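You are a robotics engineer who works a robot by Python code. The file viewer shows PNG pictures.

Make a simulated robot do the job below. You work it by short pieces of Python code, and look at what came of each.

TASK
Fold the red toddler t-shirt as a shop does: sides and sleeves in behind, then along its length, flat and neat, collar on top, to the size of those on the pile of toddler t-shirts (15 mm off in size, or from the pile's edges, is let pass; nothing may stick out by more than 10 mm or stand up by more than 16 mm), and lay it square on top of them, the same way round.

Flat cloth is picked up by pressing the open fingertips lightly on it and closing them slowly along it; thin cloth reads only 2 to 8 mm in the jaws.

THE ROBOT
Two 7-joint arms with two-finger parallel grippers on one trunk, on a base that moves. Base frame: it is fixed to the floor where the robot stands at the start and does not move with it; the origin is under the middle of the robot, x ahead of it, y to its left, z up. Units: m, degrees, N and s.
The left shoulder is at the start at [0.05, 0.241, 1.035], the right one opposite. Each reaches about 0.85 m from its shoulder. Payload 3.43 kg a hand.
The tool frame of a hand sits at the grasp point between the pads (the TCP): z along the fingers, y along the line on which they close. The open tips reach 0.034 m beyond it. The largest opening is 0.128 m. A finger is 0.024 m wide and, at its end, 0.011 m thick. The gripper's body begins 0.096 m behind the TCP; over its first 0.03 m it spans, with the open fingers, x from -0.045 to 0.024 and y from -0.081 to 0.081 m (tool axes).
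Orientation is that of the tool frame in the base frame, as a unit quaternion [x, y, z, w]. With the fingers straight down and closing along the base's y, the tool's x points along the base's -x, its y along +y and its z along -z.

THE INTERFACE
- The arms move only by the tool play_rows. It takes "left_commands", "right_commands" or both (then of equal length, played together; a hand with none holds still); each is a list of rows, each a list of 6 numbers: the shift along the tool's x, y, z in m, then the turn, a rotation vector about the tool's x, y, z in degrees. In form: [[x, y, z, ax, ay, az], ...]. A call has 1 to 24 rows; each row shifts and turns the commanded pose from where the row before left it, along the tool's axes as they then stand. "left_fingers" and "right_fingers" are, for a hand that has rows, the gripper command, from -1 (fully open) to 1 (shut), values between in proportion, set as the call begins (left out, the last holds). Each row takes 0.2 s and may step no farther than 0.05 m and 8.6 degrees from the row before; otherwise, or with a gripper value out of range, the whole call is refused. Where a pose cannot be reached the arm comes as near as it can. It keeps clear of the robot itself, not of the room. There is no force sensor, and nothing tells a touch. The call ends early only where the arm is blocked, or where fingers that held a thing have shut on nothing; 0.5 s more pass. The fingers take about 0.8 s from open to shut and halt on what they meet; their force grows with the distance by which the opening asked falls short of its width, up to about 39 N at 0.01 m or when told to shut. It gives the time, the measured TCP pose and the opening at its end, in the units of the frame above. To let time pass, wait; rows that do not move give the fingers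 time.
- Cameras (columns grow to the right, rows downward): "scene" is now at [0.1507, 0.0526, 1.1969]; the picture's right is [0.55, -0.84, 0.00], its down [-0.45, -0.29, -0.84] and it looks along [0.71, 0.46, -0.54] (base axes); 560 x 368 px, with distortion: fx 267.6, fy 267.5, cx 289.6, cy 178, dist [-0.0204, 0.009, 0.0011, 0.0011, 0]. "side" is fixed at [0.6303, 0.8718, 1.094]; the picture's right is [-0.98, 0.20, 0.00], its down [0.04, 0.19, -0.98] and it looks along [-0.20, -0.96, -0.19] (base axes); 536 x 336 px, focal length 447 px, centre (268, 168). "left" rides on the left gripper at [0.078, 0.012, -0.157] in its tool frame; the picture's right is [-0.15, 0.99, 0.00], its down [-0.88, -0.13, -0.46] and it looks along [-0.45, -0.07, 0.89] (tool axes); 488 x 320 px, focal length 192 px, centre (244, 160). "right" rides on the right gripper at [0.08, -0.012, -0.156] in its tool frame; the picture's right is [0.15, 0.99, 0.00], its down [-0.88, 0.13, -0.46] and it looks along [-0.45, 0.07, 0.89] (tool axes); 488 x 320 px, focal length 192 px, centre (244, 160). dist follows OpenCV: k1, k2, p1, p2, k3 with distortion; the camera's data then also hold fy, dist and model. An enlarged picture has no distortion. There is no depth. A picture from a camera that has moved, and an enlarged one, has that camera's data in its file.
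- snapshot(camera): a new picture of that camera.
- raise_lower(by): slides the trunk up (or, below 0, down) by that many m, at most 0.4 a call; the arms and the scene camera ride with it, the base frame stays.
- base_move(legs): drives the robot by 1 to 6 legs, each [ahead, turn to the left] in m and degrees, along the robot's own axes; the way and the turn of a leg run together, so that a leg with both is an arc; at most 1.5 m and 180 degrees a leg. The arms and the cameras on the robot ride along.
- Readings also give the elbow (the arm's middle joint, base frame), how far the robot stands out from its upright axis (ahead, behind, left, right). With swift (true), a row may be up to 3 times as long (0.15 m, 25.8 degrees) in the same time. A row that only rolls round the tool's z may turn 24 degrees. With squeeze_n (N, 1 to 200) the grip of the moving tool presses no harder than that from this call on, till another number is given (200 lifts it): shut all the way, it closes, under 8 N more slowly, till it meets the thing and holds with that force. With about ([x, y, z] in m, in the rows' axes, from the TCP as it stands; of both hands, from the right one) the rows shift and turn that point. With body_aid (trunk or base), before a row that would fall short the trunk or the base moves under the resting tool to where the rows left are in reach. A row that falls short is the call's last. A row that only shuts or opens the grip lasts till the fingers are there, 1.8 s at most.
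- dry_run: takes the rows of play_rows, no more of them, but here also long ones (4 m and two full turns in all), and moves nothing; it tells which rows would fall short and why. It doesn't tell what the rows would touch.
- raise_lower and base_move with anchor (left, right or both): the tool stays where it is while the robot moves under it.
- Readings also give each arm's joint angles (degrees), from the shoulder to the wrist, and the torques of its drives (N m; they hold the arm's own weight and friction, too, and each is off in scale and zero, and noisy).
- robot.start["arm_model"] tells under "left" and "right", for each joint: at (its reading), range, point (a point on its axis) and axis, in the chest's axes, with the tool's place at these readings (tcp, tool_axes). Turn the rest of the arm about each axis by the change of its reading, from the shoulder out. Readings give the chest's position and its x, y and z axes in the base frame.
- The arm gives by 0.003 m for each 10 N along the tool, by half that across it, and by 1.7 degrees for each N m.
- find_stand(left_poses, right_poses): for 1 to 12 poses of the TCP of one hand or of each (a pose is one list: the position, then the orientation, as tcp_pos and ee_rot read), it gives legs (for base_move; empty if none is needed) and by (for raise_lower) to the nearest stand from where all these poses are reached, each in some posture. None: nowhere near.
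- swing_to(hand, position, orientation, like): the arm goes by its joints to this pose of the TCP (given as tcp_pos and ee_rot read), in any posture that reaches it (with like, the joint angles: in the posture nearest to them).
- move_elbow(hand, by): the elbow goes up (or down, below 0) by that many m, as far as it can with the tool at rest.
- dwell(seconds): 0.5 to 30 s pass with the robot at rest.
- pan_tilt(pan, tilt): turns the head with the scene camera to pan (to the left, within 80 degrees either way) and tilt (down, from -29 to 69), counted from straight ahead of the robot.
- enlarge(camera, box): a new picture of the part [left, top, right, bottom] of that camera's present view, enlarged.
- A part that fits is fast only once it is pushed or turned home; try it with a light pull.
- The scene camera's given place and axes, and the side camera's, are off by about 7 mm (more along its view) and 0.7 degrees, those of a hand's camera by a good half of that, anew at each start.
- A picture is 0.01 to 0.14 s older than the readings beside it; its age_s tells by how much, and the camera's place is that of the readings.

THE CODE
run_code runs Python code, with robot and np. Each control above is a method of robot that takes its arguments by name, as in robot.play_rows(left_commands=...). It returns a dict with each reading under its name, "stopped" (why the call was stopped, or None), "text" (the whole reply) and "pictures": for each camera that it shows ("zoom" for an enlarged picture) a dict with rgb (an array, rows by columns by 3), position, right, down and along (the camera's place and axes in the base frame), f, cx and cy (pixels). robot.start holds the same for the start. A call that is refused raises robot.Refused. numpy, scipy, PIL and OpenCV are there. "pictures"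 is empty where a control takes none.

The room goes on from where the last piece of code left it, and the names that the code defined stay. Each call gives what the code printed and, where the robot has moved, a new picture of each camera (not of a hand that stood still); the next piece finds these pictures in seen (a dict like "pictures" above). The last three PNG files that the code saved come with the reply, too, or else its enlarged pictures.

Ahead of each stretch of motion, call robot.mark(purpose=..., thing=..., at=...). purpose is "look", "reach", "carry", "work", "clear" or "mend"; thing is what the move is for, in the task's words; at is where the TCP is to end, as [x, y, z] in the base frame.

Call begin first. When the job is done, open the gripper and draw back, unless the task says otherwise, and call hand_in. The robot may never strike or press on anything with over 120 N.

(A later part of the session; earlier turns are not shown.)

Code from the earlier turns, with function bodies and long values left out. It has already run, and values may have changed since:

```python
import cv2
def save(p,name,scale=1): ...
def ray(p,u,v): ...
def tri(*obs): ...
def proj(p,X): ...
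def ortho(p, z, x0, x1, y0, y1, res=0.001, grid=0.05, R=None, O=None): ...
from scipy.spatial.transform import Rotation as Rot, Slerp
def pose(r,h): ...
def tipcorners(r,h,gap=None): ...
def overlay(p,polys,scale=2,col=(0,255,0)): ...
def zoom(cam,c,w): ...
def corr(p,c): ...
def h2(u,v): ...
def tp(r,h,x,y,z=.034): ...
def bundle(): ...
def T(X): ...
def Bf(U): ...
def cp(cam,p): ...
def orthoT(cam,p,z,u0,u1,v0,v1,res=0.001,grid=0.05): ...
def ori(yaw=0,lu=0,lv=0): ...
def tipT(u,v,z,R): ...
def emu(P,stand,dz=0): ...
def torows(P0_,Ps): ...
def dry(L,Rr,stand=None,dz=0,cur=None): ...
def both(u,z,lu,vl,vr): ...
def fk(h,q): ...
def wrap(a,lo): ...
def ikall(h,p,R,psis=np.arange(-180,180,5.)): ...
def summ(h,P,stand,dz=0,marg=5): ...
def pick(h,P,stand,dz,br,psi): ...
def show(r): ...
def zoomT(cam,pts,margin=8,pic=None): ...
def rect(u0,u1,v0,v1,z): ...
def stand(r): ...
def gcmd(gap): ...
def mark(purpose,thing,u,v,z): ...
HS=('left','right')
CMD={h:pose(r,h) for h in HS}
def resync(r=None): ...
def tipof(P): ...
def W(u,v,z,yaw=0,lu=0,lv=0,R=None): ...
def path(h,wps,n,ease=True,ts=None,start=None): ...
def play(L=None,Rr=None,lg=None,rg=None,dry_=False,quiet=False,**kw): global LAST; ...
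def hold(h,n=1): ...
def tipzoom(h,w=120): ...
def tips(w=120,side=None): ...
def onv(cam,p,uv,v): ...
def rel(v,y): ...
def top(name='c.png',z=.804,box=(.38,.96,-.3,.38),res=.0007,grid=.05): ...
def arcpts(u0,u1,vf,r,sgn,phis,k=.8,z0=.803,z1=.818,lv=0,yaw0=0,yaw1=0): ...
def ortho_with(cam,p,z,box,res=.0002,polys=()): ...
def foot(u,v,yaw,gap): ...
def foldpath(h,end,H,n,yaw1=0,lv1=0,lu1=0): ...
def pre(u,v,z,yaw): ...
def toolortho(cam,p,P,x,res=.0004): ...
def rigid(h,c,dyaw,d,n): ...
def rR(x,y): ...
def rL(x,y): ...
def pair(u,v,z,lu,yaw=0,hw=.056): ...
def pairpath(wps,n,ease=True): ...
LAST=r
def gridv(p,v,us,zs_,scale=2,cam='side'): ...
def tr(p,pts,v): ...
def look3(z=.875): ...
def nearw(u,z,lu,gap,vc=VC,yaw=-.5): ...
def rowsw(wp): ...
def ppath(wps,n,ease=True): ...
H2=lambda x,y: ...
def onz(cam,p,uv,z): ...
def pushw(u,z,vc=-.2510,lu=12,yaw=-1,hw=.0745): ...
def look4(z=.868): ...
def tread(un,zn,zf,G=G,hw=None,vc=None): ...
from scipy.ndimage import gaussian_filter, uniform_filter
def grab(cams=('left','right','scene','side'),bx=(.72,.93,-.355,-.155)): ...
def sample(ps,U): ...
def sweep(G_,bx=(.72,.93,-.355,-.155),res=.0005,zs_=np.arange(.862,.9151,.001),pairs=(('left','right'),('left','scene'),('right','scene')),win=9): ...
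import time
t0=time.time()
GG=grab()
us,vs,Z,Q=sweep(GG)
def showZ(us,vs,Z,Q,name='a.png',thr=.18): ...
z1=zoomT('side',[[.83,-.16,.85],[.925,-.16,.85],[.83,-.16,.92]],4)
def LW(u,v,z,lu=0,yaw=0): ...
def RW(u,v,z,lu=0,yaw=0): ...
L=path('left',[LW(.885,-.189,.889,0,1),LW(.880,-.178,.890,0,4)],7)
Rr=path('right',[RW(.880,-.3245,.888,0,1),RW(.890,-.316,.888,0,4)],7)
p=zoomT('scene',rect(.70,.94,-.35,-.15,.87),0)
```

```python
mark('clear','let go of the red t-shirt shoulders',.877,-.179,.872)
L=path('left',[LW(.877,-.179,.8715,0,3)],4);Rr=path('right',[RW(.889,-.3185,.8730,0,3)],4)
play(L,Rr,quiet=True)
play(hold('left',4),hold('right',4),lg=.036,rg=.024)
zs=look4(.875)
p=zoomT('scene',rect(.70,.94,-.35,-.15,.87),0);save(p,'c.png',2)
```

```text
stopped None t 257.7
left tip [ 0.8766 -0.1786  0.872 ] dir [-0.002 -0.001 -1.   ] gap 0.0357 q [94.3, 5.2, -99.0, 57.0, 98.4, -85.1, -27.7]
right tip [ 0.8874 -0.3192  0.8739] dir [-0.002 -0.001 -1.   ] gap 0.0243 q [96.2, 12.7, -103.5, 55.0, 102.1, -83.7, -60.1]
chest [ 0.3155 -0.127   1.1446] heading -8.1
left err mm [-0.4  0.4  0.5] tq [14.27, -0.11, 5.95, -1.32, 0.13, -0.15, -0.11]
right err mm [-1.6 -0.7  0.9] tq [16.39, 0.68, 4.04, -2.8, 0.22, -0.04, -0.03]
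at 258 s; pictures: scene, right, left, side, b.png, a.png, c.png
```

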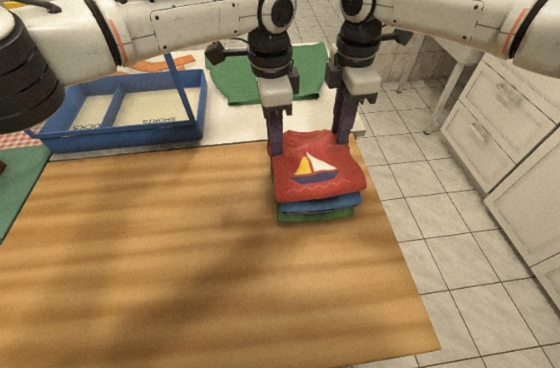

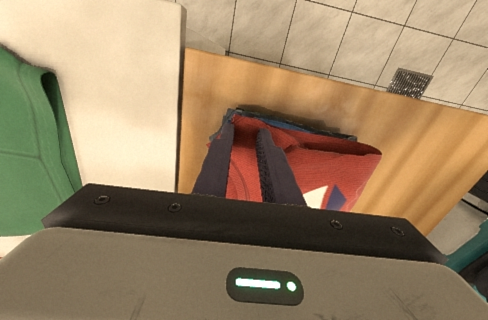

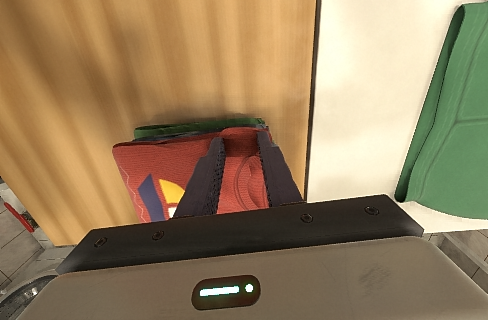

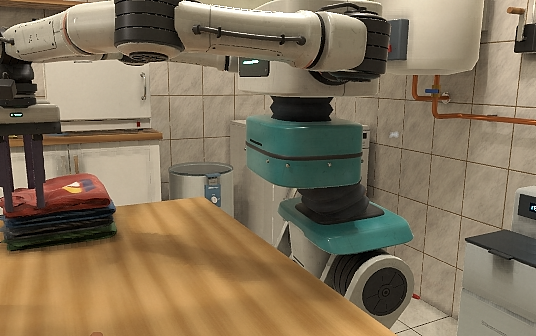

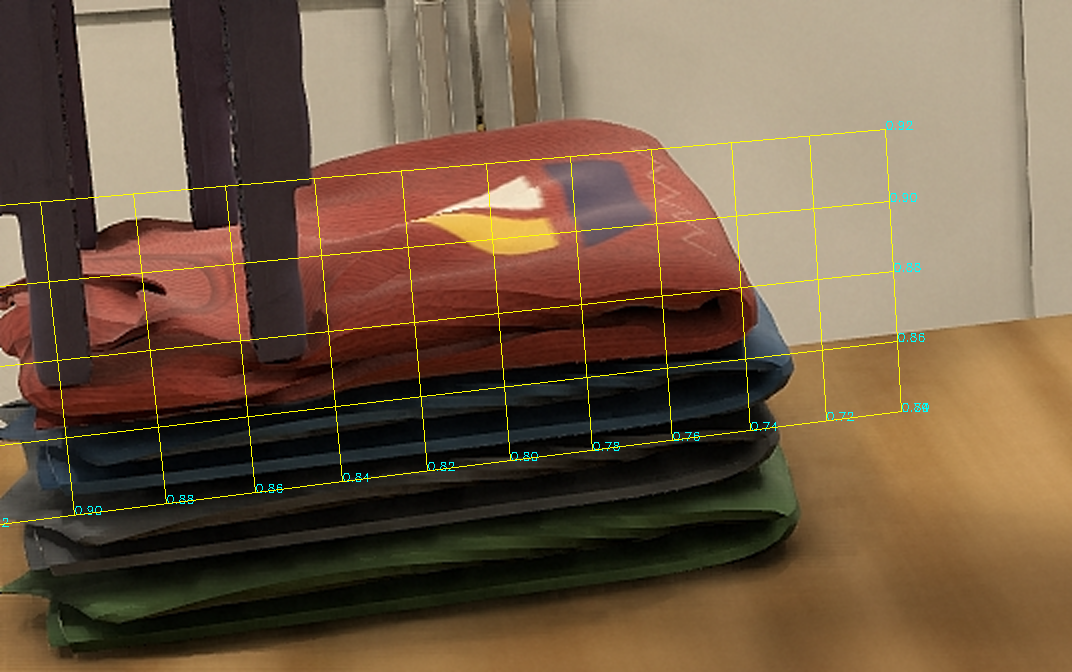

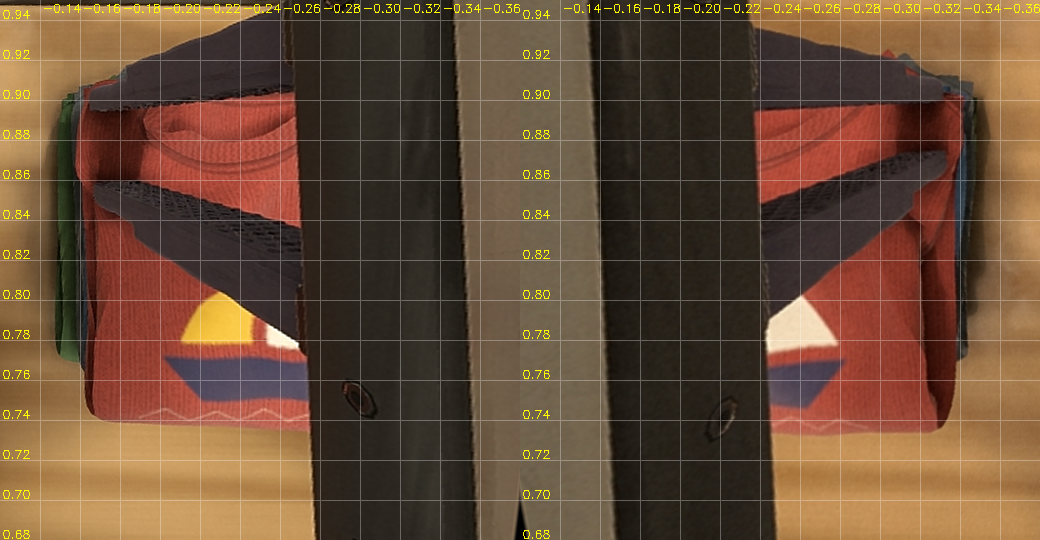

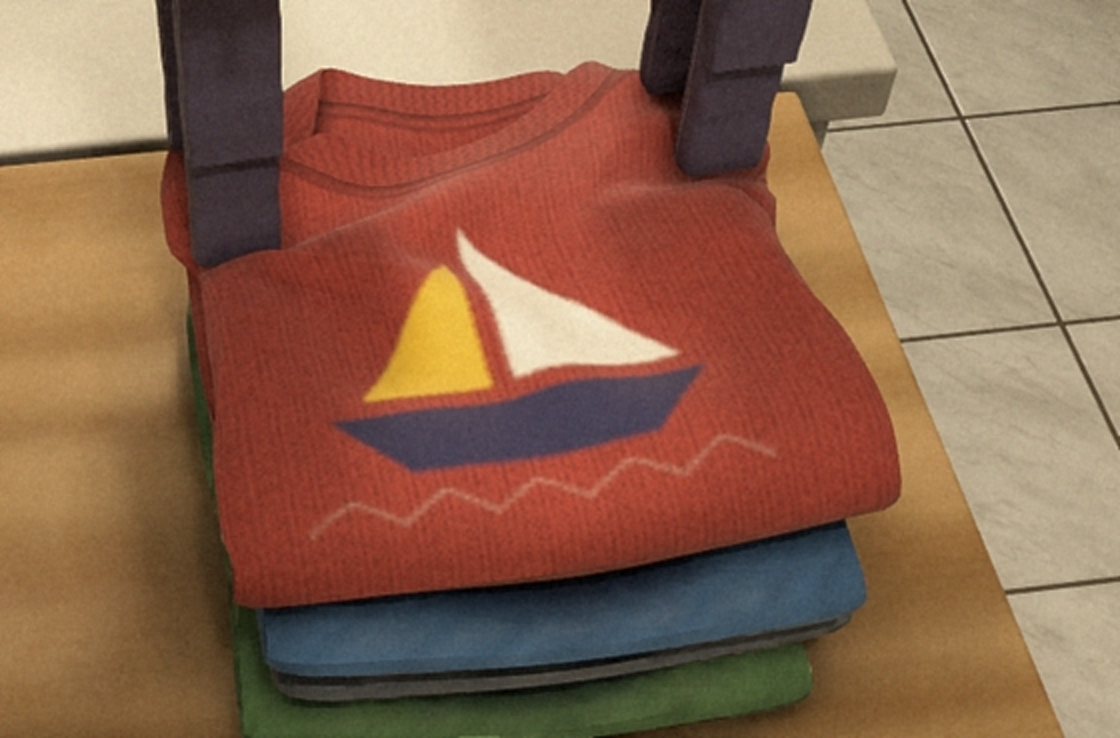

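```python
mark('reach','fold of the red t-shirt, to press it flat',.76,-.318,.93)
L=path('left',[LW(.877,-.179,.895,1,3),LW(.86,-.182,.925,3,2),LW(.80,-.19,.940,3,0),LW(.762,-.195,.932,2,0)],10)
Rr=path('right',[RW(.889,-.3185,.896,1,3),RW(.868,-.3185,.925,3,2),RW(.803,-.318,.940,3,0),RW(.762,-.318,.932,2,0)],10)
play(L,Rr)
zs=look4(.88)
p=zoomT('scene',rect(.70,.94,-.35,-.15,.87),0);save(p,'c.png',2)
```

```text
stopped None t 260.2
left tip [ 0.7612 -0.1949  0.9326] dir [ 0.042  0.004 -0.999] gap 0.0357 q [102.9, 10.9, -95.5, 88.3, 100.4, -87.4, -5.3]
right tip [ 0.7608 -0.3186  0.9323] dir [ 0.04   0.    -0.999] gap 0.0243 q [107.5, 32.3, -102.2, 99.1, 102.3, -83.9, -33.3]
chest [ 0.3155 -0.1269  1.1444] heading -8.1
left err mm [-0.8  0.1  0.6] tq [12.19, 0.95, 7.29, -1.72, 0.06, -0.13, -0.11]
right err mm [-1.2 -0.6  0.3] tq [12.62, 0.3, 5.13, -3.26, 0.26, -0.12, -0.09]
at 260 s; pictures: scene, right, left, side, b.png, a.png, c.png
```

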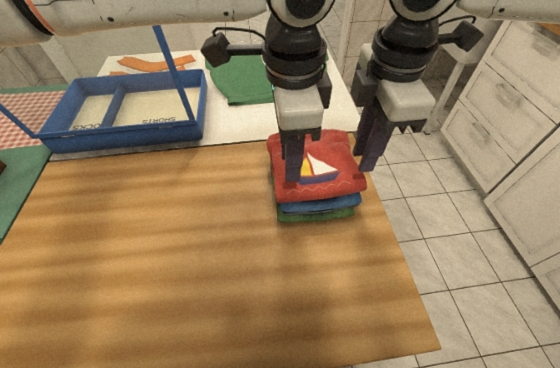

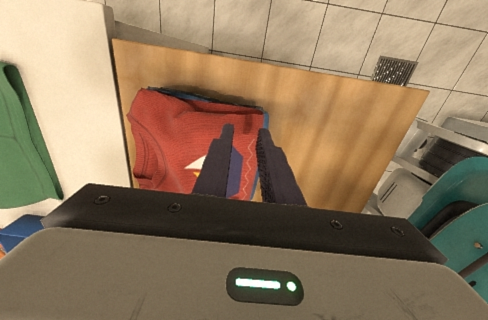

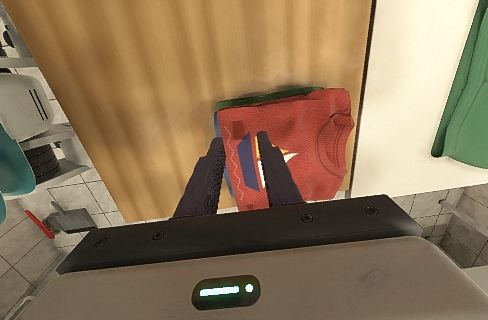

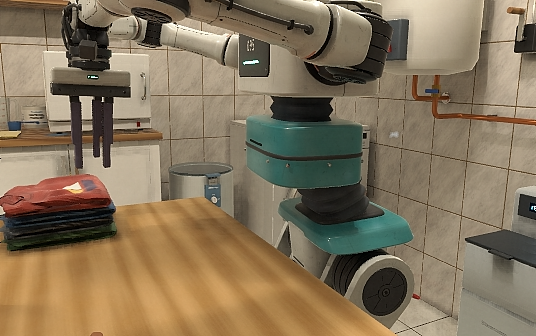

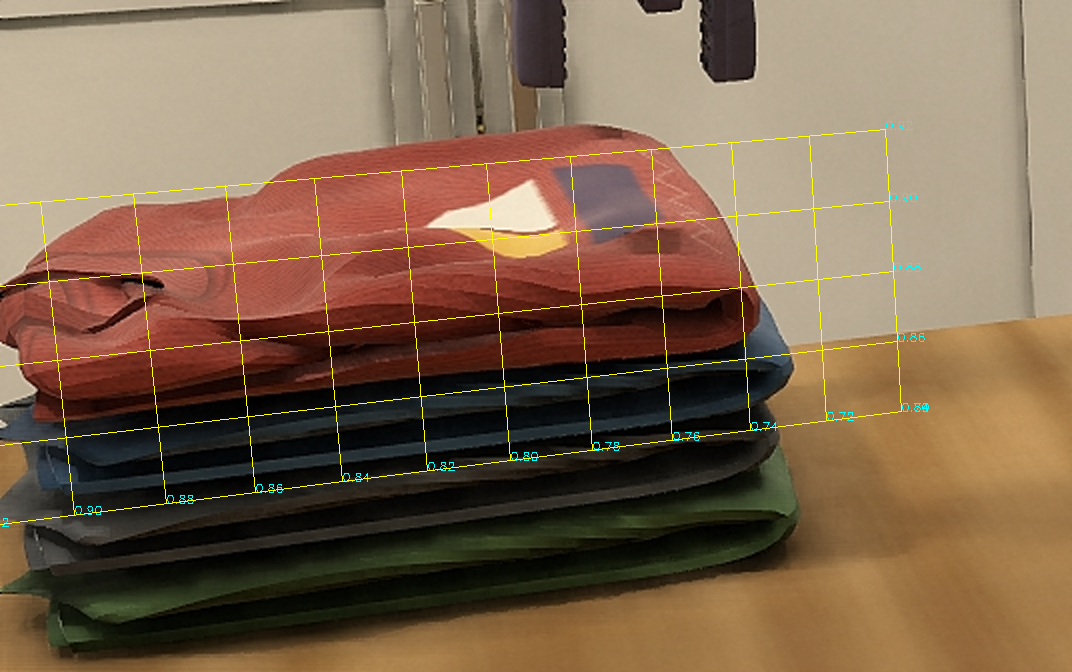

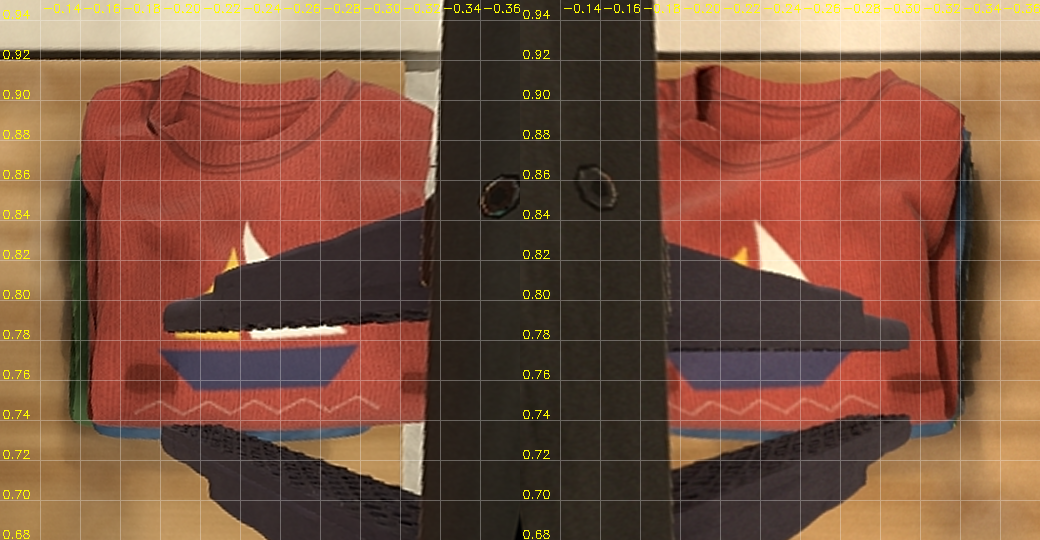

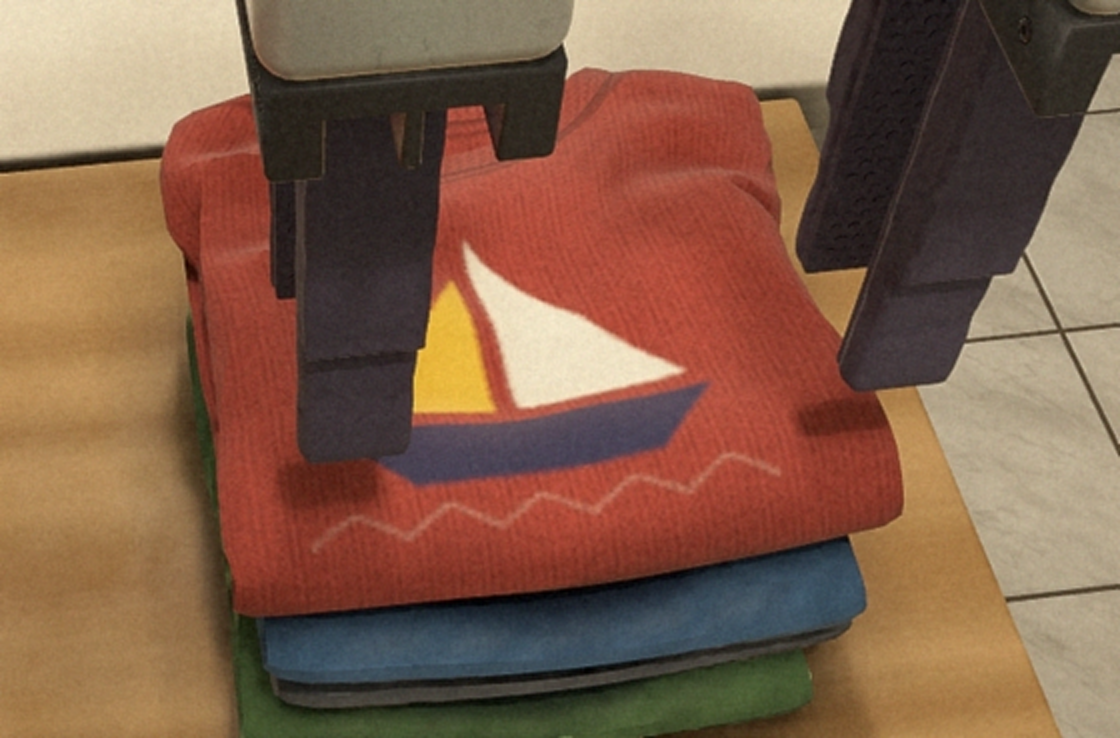

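```python
mark('work','press the fold of the red t-shirt flat',.752,-.32,.869)
L=path('left',[LW(.754,-.212,.908,0),LW(.750,-.216,.885,0),LW(.750,-.216,.8695,0)],10)+[]
Rr=path('right',[RW(.756,-.320,.910,0),RW(.753,-.321,.887,0),RW(.753,-.321,.8692,0)],10)
L+=L[-1:]*2;Rr+=Rr[-1:]*2
play(L,Rr,lg=.004,rg=.004,squeeze_n=200)
zs=look4(.875)
```

```text
stopped None t 262.8
left tip [ 0.7492 -0.2161  0.8709] dir [ 0.003  0.002 -1.   ] gap 0.0036 q [96.8, 6.9, -99.2, 85.6, 97.2, -82.4, -4.1]
right tip [ 0.7512 -0.3216  0.8703] dir [ 0.004 -0.002 -1.   ] gap 0.0045 q [102.0, 32.3, -106.3, 100.0, 98.3, -78.7, -32.5]
chest [ 0.3154 -0.1269  1.145 ] heading -8.1
left err mm [-0.8 -0.1  1.4] tq [12.26, 0.78, 6.36, -1.21, 0.05, -0.27, -0.08]
right err mm [-1.8 -0.6  1.1] tq [12.24, 0.29, 4.59, -2.18, 0.25, -0.02, -0.05]
at 263 s; pictures: scene, right, left, side, b.png, a.png, c.png
```

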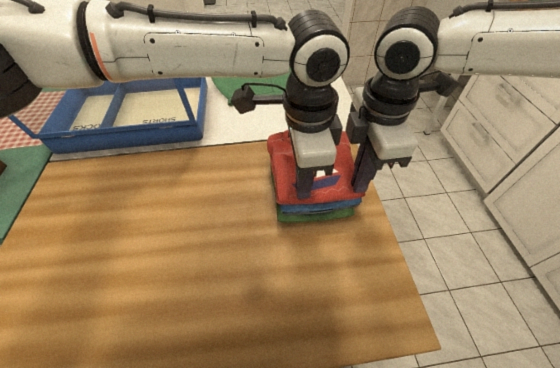

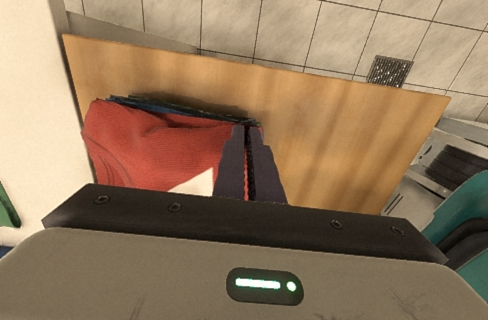

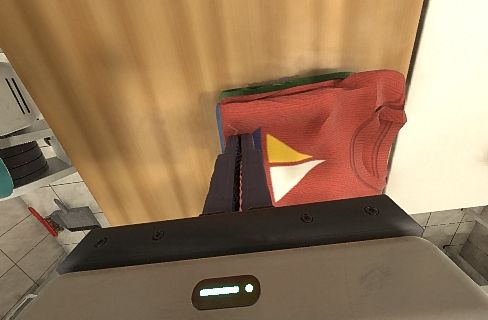

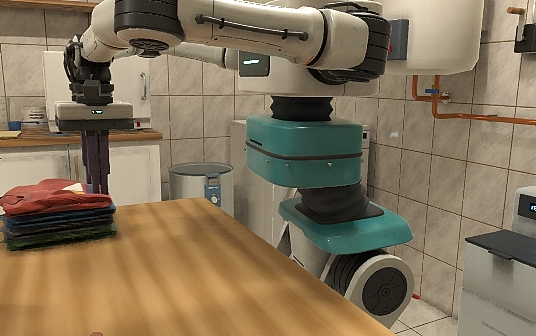

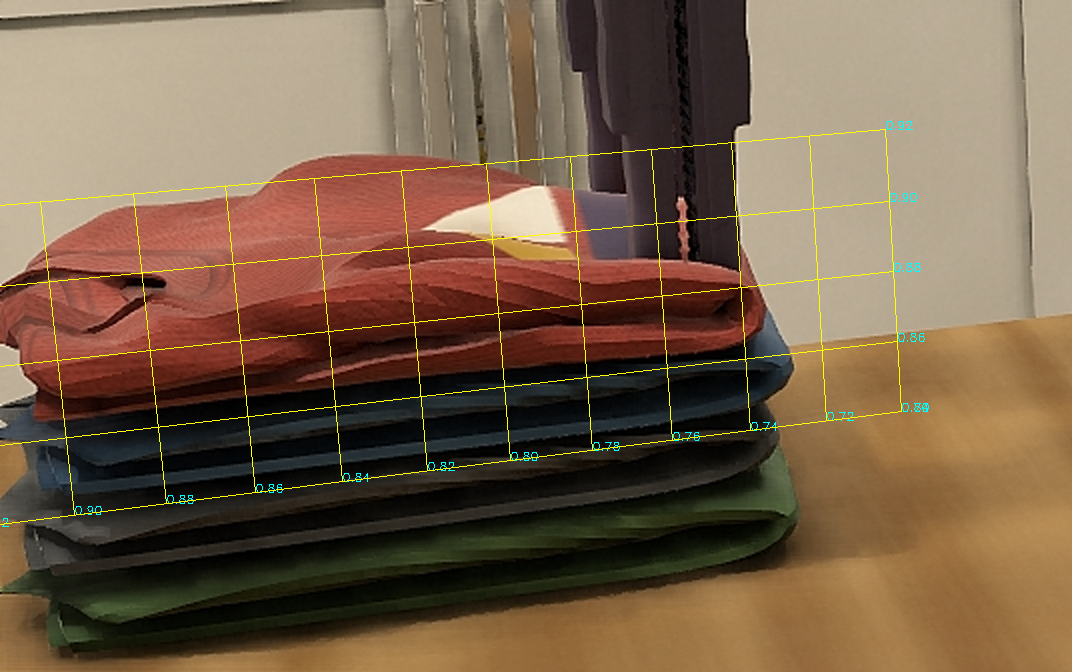

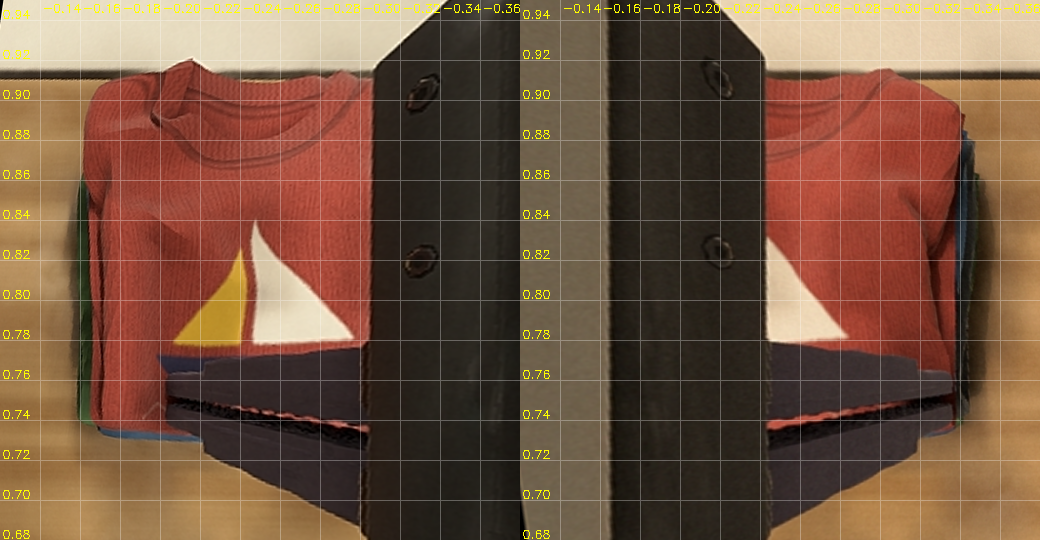

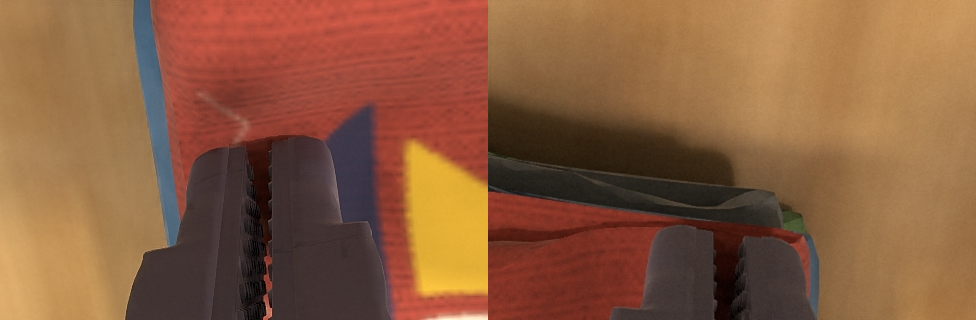

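```python
L=[tipT(.750,-.216,.8680,ori(-90,0))]*4;Rr=[tipT(.753,-.321,.8677,ori(90,0))]*4
L2=path('left',[LW(.750,-.216,.895,0),LW(.735,-.205,.945,1),LW(.69,-.18,.985,3)],10,start=L[-1])
R2=path('right',[RW(.753,-.321,.895,0),RW(.738,-.325,.945,1),RW(.69,-.335,.985,3)],10,start=Rr[-1])
play(L,Rr,quiet=True)
print([ (1000*(tipof(pose(LAST,h))[0]-tipof(CMD[h])[0])).round(1) for h in HS])
mark('clear','draw back from the red t-shirt',.69,-.18,.985)
play(L2,R2)
zs=look4(.88)
p=zoomT('scene',rect(.70,.94,-.35,-.15,.87),0);save(p,'c.png',2)
```

```text
[array([-0.6, -0.2,  2. ]), array([-1.9, -0.6,  1.9])]
stopped None t 266.4
left tip [ 0.6896 -0.1797  0.985 ] dir [ 0.052 -0.003 -0.999] gap 0.0036 q [109.4, 14.4, -90.1, 103.0, 106.4, -90.6, 6.8]
right tip [ 0.6881 -0.3355  0.9853] dir [ 0.051 -0.001 -0.999] gap 0.0036 q [115.5, 41.9, -98.6, 114.8, 108.0, -88.9, -26.5]
chest [ 0.3155 -0.127   1.1452] heading -8.1
left err mm [-0.4  0.3  0. ] tq [11.15, 0.41, 7.03, -2.41, 0.1, -0.24, -0.15]
right err mm [-1.9 -0.5  0.3] tq [10.41, -0.73, 4.76, -3.84, 0.22, -0.04, -0.1]
at 266 s; pictures: scene, right, left, side, b.png, a.png, c.png
```

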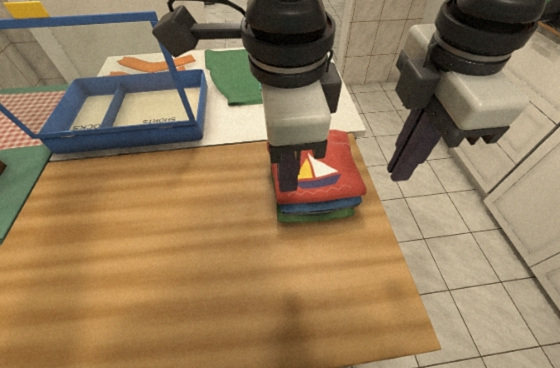

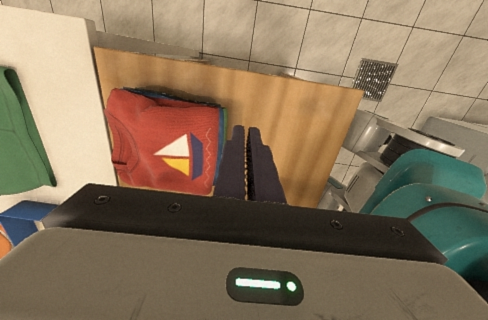

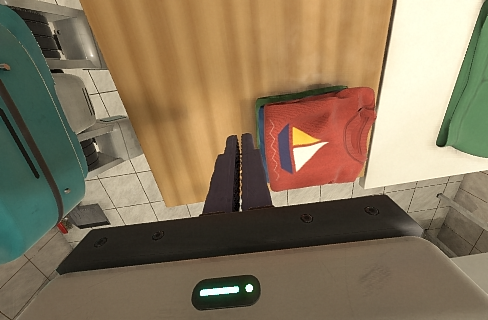

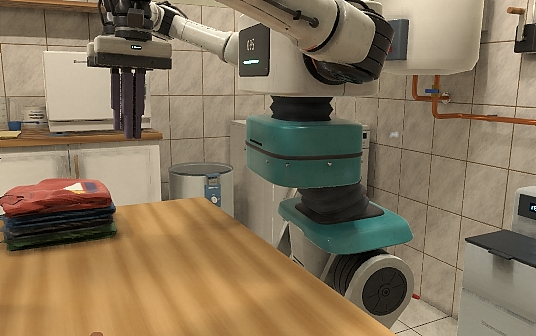

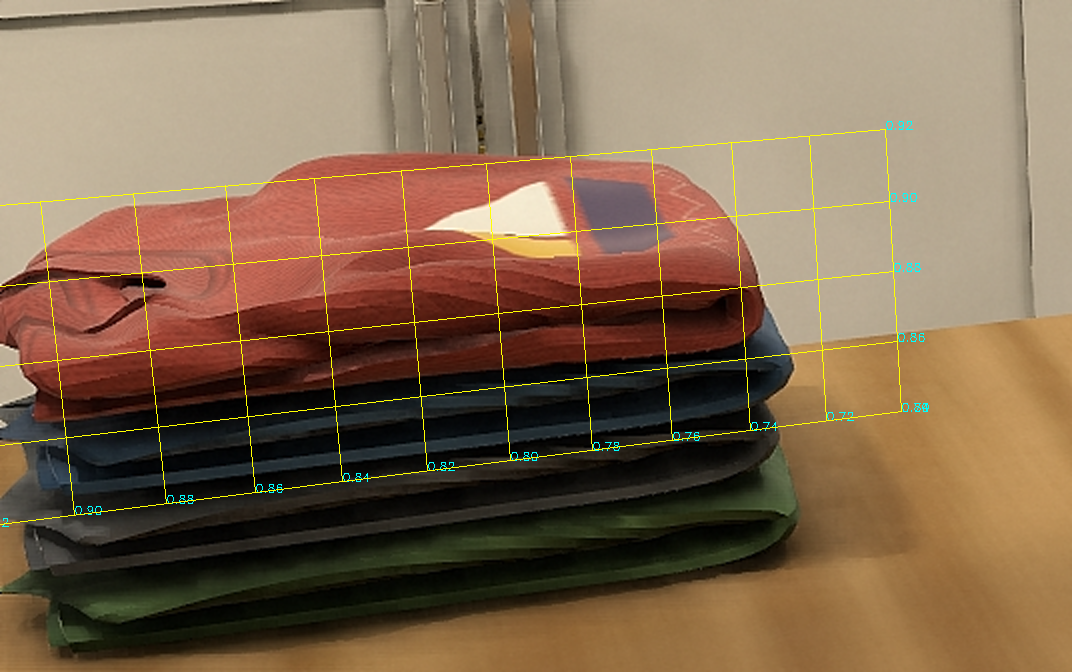

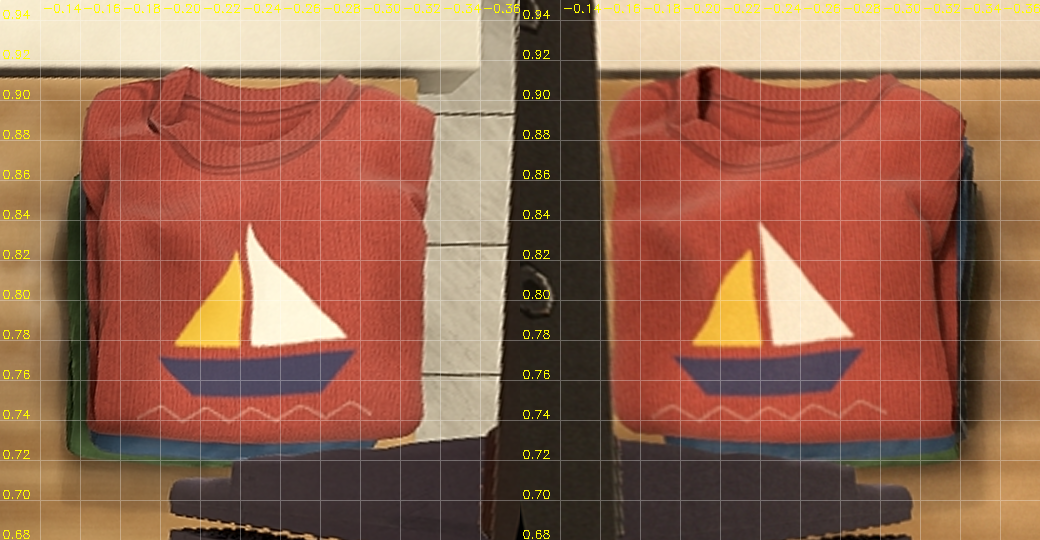

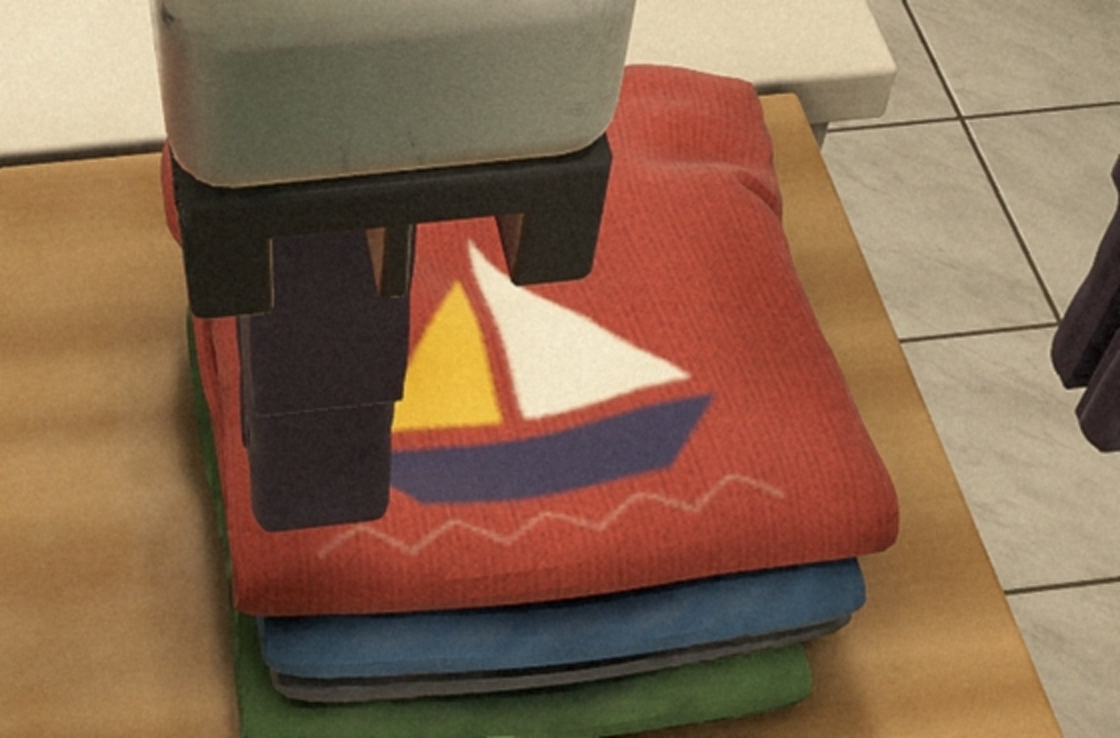

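```python
GG=grab()
us,vs,Z,Q=sweep(GG,pairs=(('left','right'),),win=8)
showZ(us,vs,Z,Q,'a.png',thr=.15)
bx=(.71,.935,-.36,-.145);ims=[]
for h in HS:
    uu=np.arange(bx[1],bx[0],-.0004);vv=np.arange(bx[3],bx[2],-.0004);UU,VV=np.meshgrid(uu,vv,indexing='ij')
    p=cp(h,zoomT(h,rect(*bx,.877),0))
    im=np.nan_to_num(sample([p],np.dstack([UU,VV,np.full_like(UU,.877)]))).astype(np.uint8).copy()
    red=(im[...,0]>1.75*im[...,1].astype(float))&(im[...,0]>60)&(im[...,1]<1.35*im[...,2].astype(float))
    red=cv2.morphologyEx(red.astype(np.uint8),cv2.MORPH_OPEN,np.ones((3,3)))>0
    print(h,'u',uu[red.any(1)][[-1,0]].round(4),'v',vv[red.any(0)][[0,-1]].round(4))
    for u in (.745,.78,.82,.85,.88,.895):
        i=np.abs(uu-u).argmin();print('   u',u,vv[red[i]][[0,-1]].round(4))
    for v in (-.175,-.21,-.25,-.30,-.33):
        j=np.abs(vv-v).argmin();print('   v',v,uu[red[:,j]][[-1,0]].round(4))
    P=lambda u,v:(int((bx[3]-v)/.0004),int((bx[1]-u)/.0004))
    blue=[(.728,-.1735),(.86,-.169),(.90,-.172),(.919,-.207),(.908,-.253),(.92,-.299),(.897,-.339),(.728,-.3295)]
    cv2.polylines(im,[np.array([P(*q) for q in blue])],True,(0,255,255),1)
    ims.append(im)
save(np.hstack(ims),'b.png')
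z1=zoomT('side',[[.72,-.16,.80],[.925,-.16,.80],[.72,-.33,.91]],4);save(z1,'c.png',2)
```

```text
left u [0.7298 0.9182] v [-0.1614 -0.339 ]
   u 0.745 [-0.1682 -0.333 ]
   u 0.78 [-0.1654 -0.333 ]
   u 0.82 [-0.1638 -0.3334]
   u 0.85 [-0.1662 -0.3342]
   u 0.88 [-0.1626 -0.3378]
   u 0.895 [-0.1646 -0.3378]
   v -0.175 [0.7398 0.9074]
   v -0.21 [0.7314 0.9166]
   v -0.25 [0.7298 0.907 ]
   v -0.3 [0.7314 0.9078]
   v -0.33 [0.7378 0.899 ]
right u [0.7294 0.9182] v [-0.1622 -0.3406]
   u 0.745 [-0.1674 -0.331 ]
   u 0.78 [-0.1662 -0.3374]
   u 0.82 [-0.165  -0.3374]
   u 0.85 [-0.171  -0.3358]
   u 0.88 [-0.163  -0.3406]
   u 0.895 [-0.1662 -0.3382]
   v -0.175 [0.7378 0.9074]
   v -0.21 [0.7318 0.8914]
   v -0.25 [0.7294 0.907 ]
   v -0.3 [0.731  0.9142]
   v -0.33 [0.745  0.9002]
at 266 s; pictures: a.png, b.png, c.png
```

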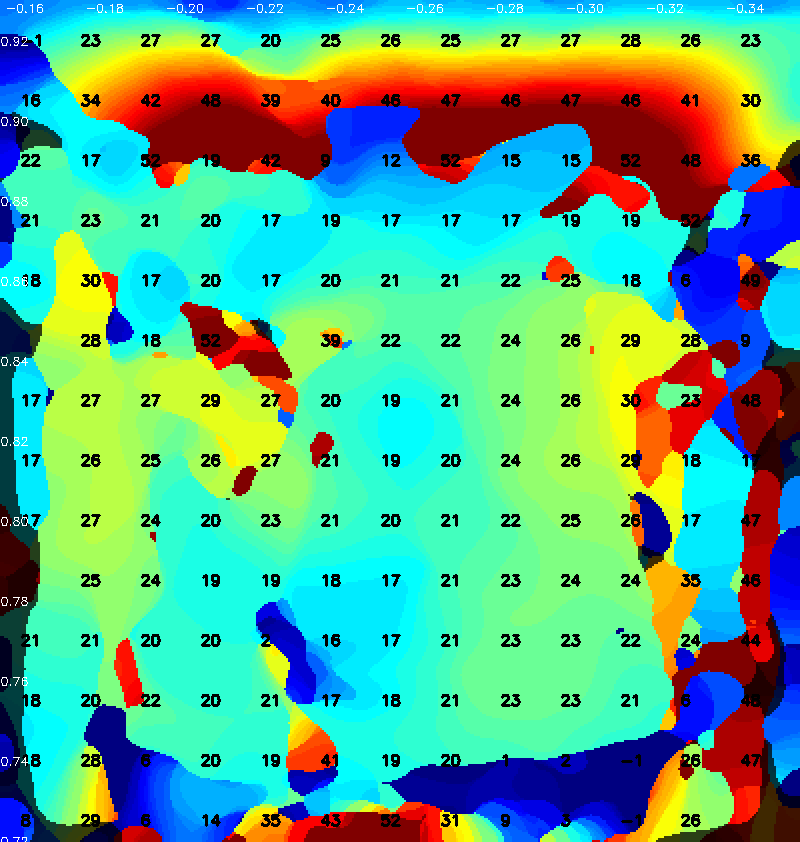

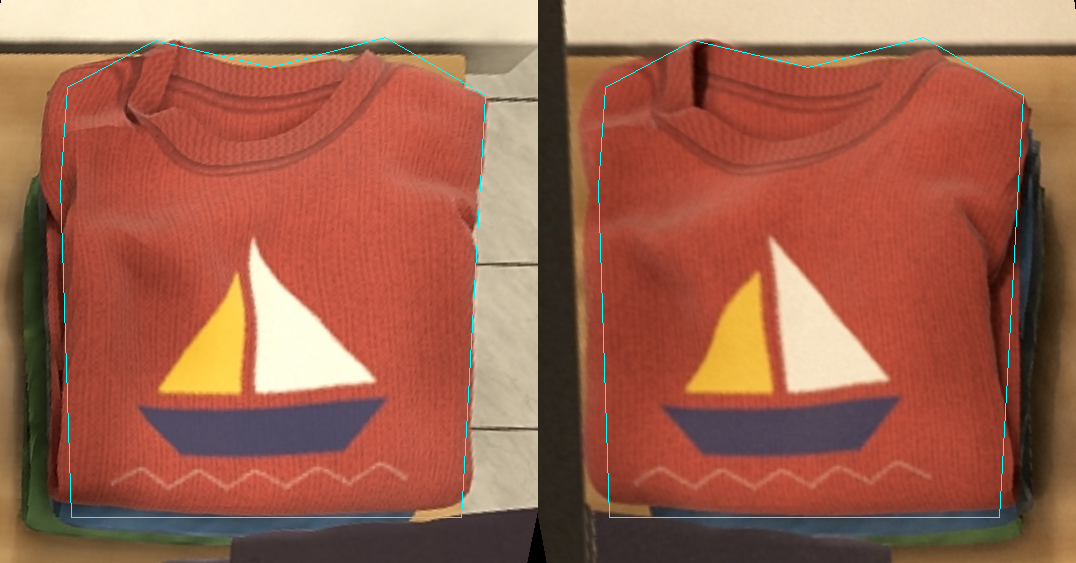

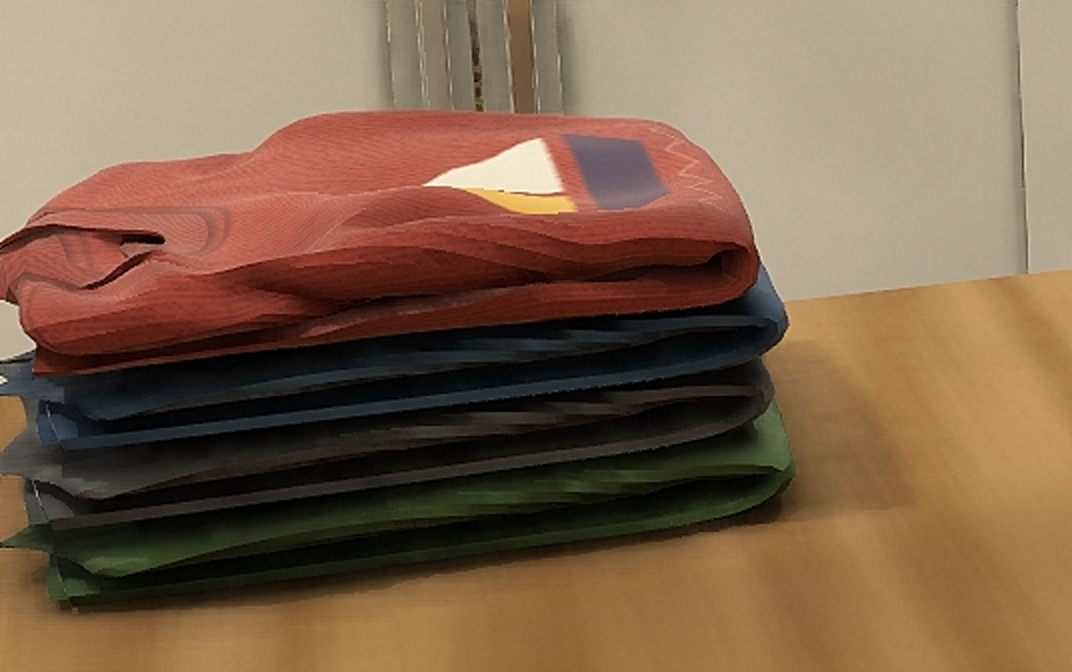

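```python
mark('clear','draw back from the pile of toddler t-shirts',.645,-.10,1.025)
L=path('left',[LW(.645,-.10,1.025,5)],7);Rr=path('right',[RW(.645,-.37,1.025,5)],7)
play(L,Rr,dry_=True)
play(L,Rr,lg=.128,rg=.128)
p=zoomT('scene',rect(.70,.94,-.35,-.15,.87),0);save(p,'c.png',2)
z1=zoomT('side',[[.72,-.16,.80],[.925,-.16,.80],[.72,-.33,.91]],4);save(z1,'b.png',2)
```

```text
left max step 0.0227 0.5
right max step 0.0159 0.5
every row is in reach
stopped None t 268.5
left tip [ 0.6444 -0.0999  1.0252] dir [ 0.088 -0.    -0.996] gap 0.1281 q [115.6, 28.1, -84.6, 120.8, 113.5, -94.1, 12.4]
right tip [ 0.6433 -0.3708  1.025 ] dir [ 0.089  0.002 -0.996] gap 0.1281 q [121.3, 52.6, -94.2, 123.4, 112.7, -94.4, -26.6]
chest [ 0.3155 -0.127   1.145 ] heading -8.1
left err mm [-0.6  0.1  0.2] tq [8.78, -0.84, 5.78, -3.18, -0.01, -0.23, -0.12]
right err mm [-1.7 -0.8  0. ] tq [9.59, -2.24, 4.18, -4.48, 0.16, -0.02, -0.01]
at 269 s; pictures: scene, right, left, side, c.png, b.png
```

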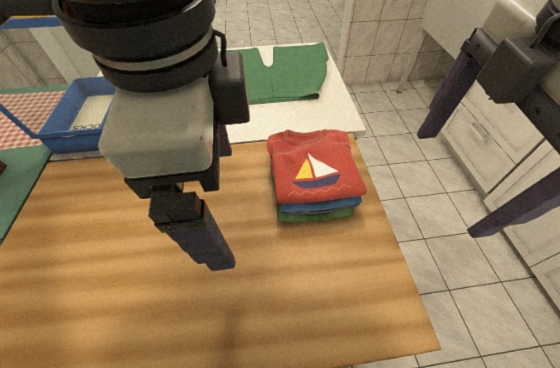

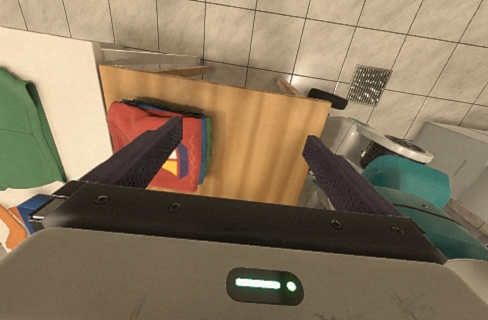

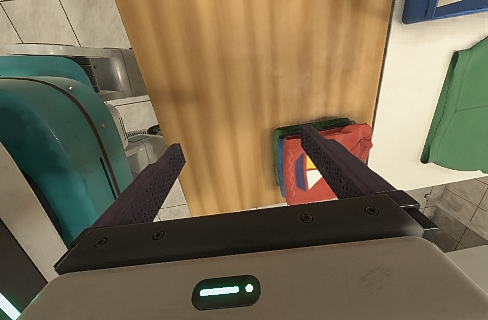

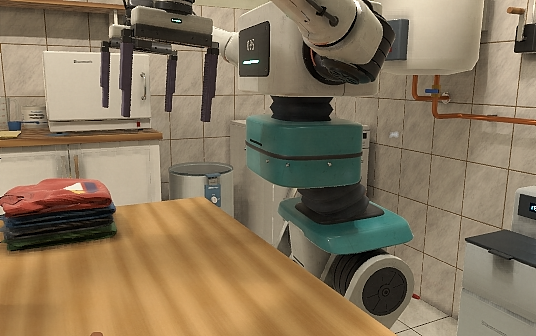

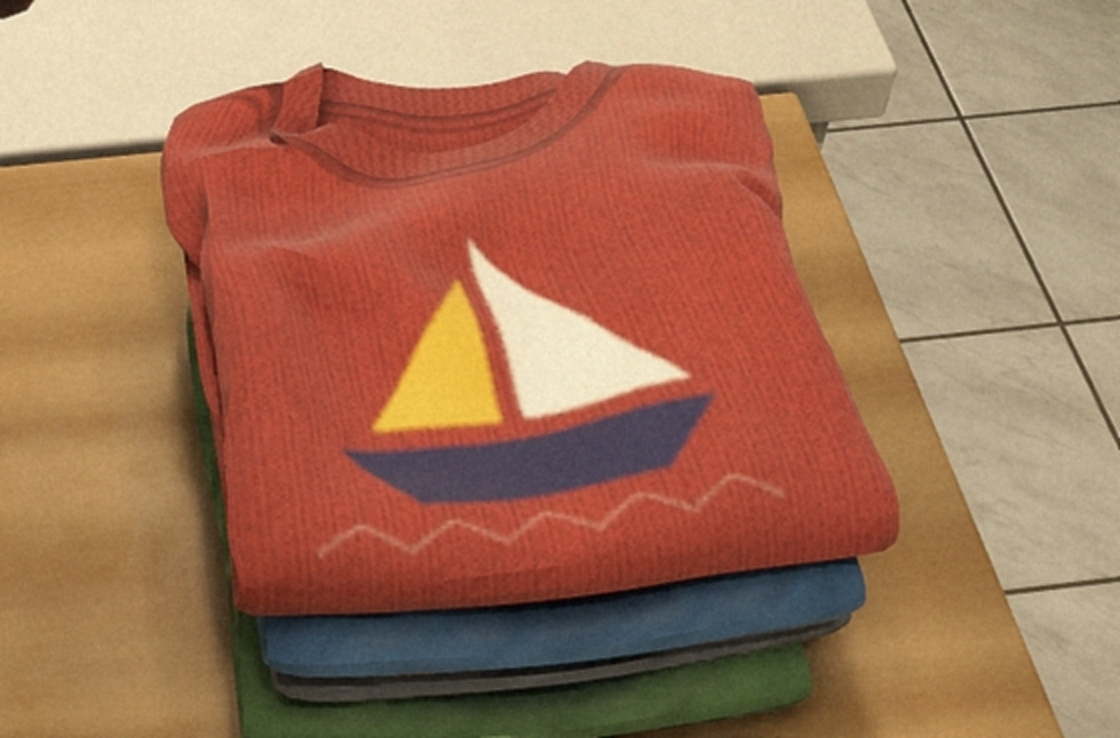

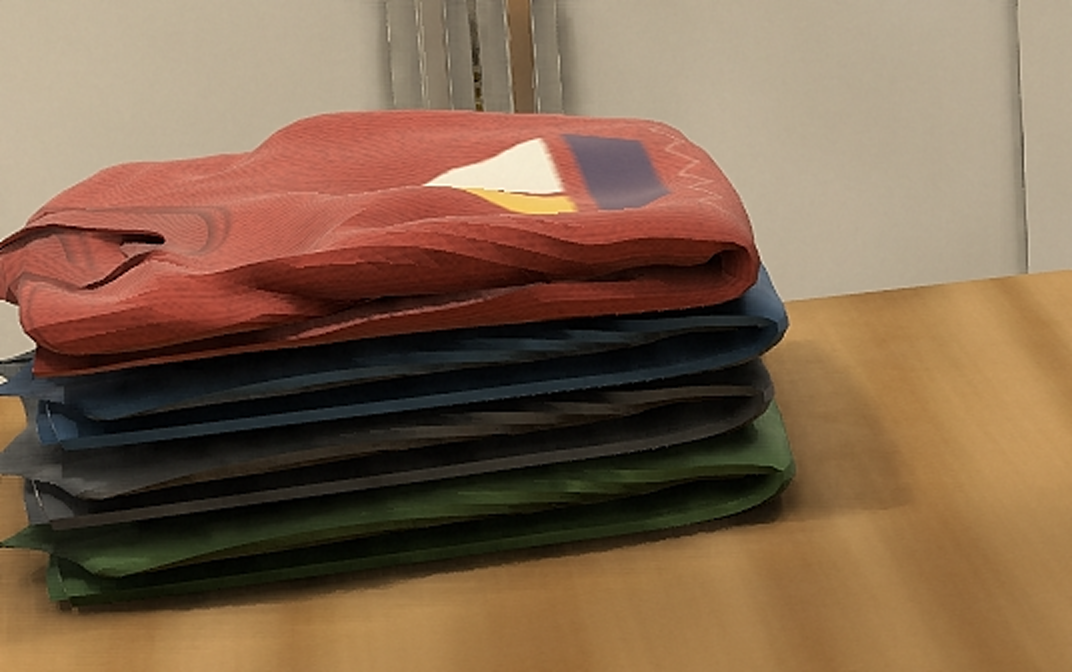

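Request:
hand_in()

```text
Handed in.
```

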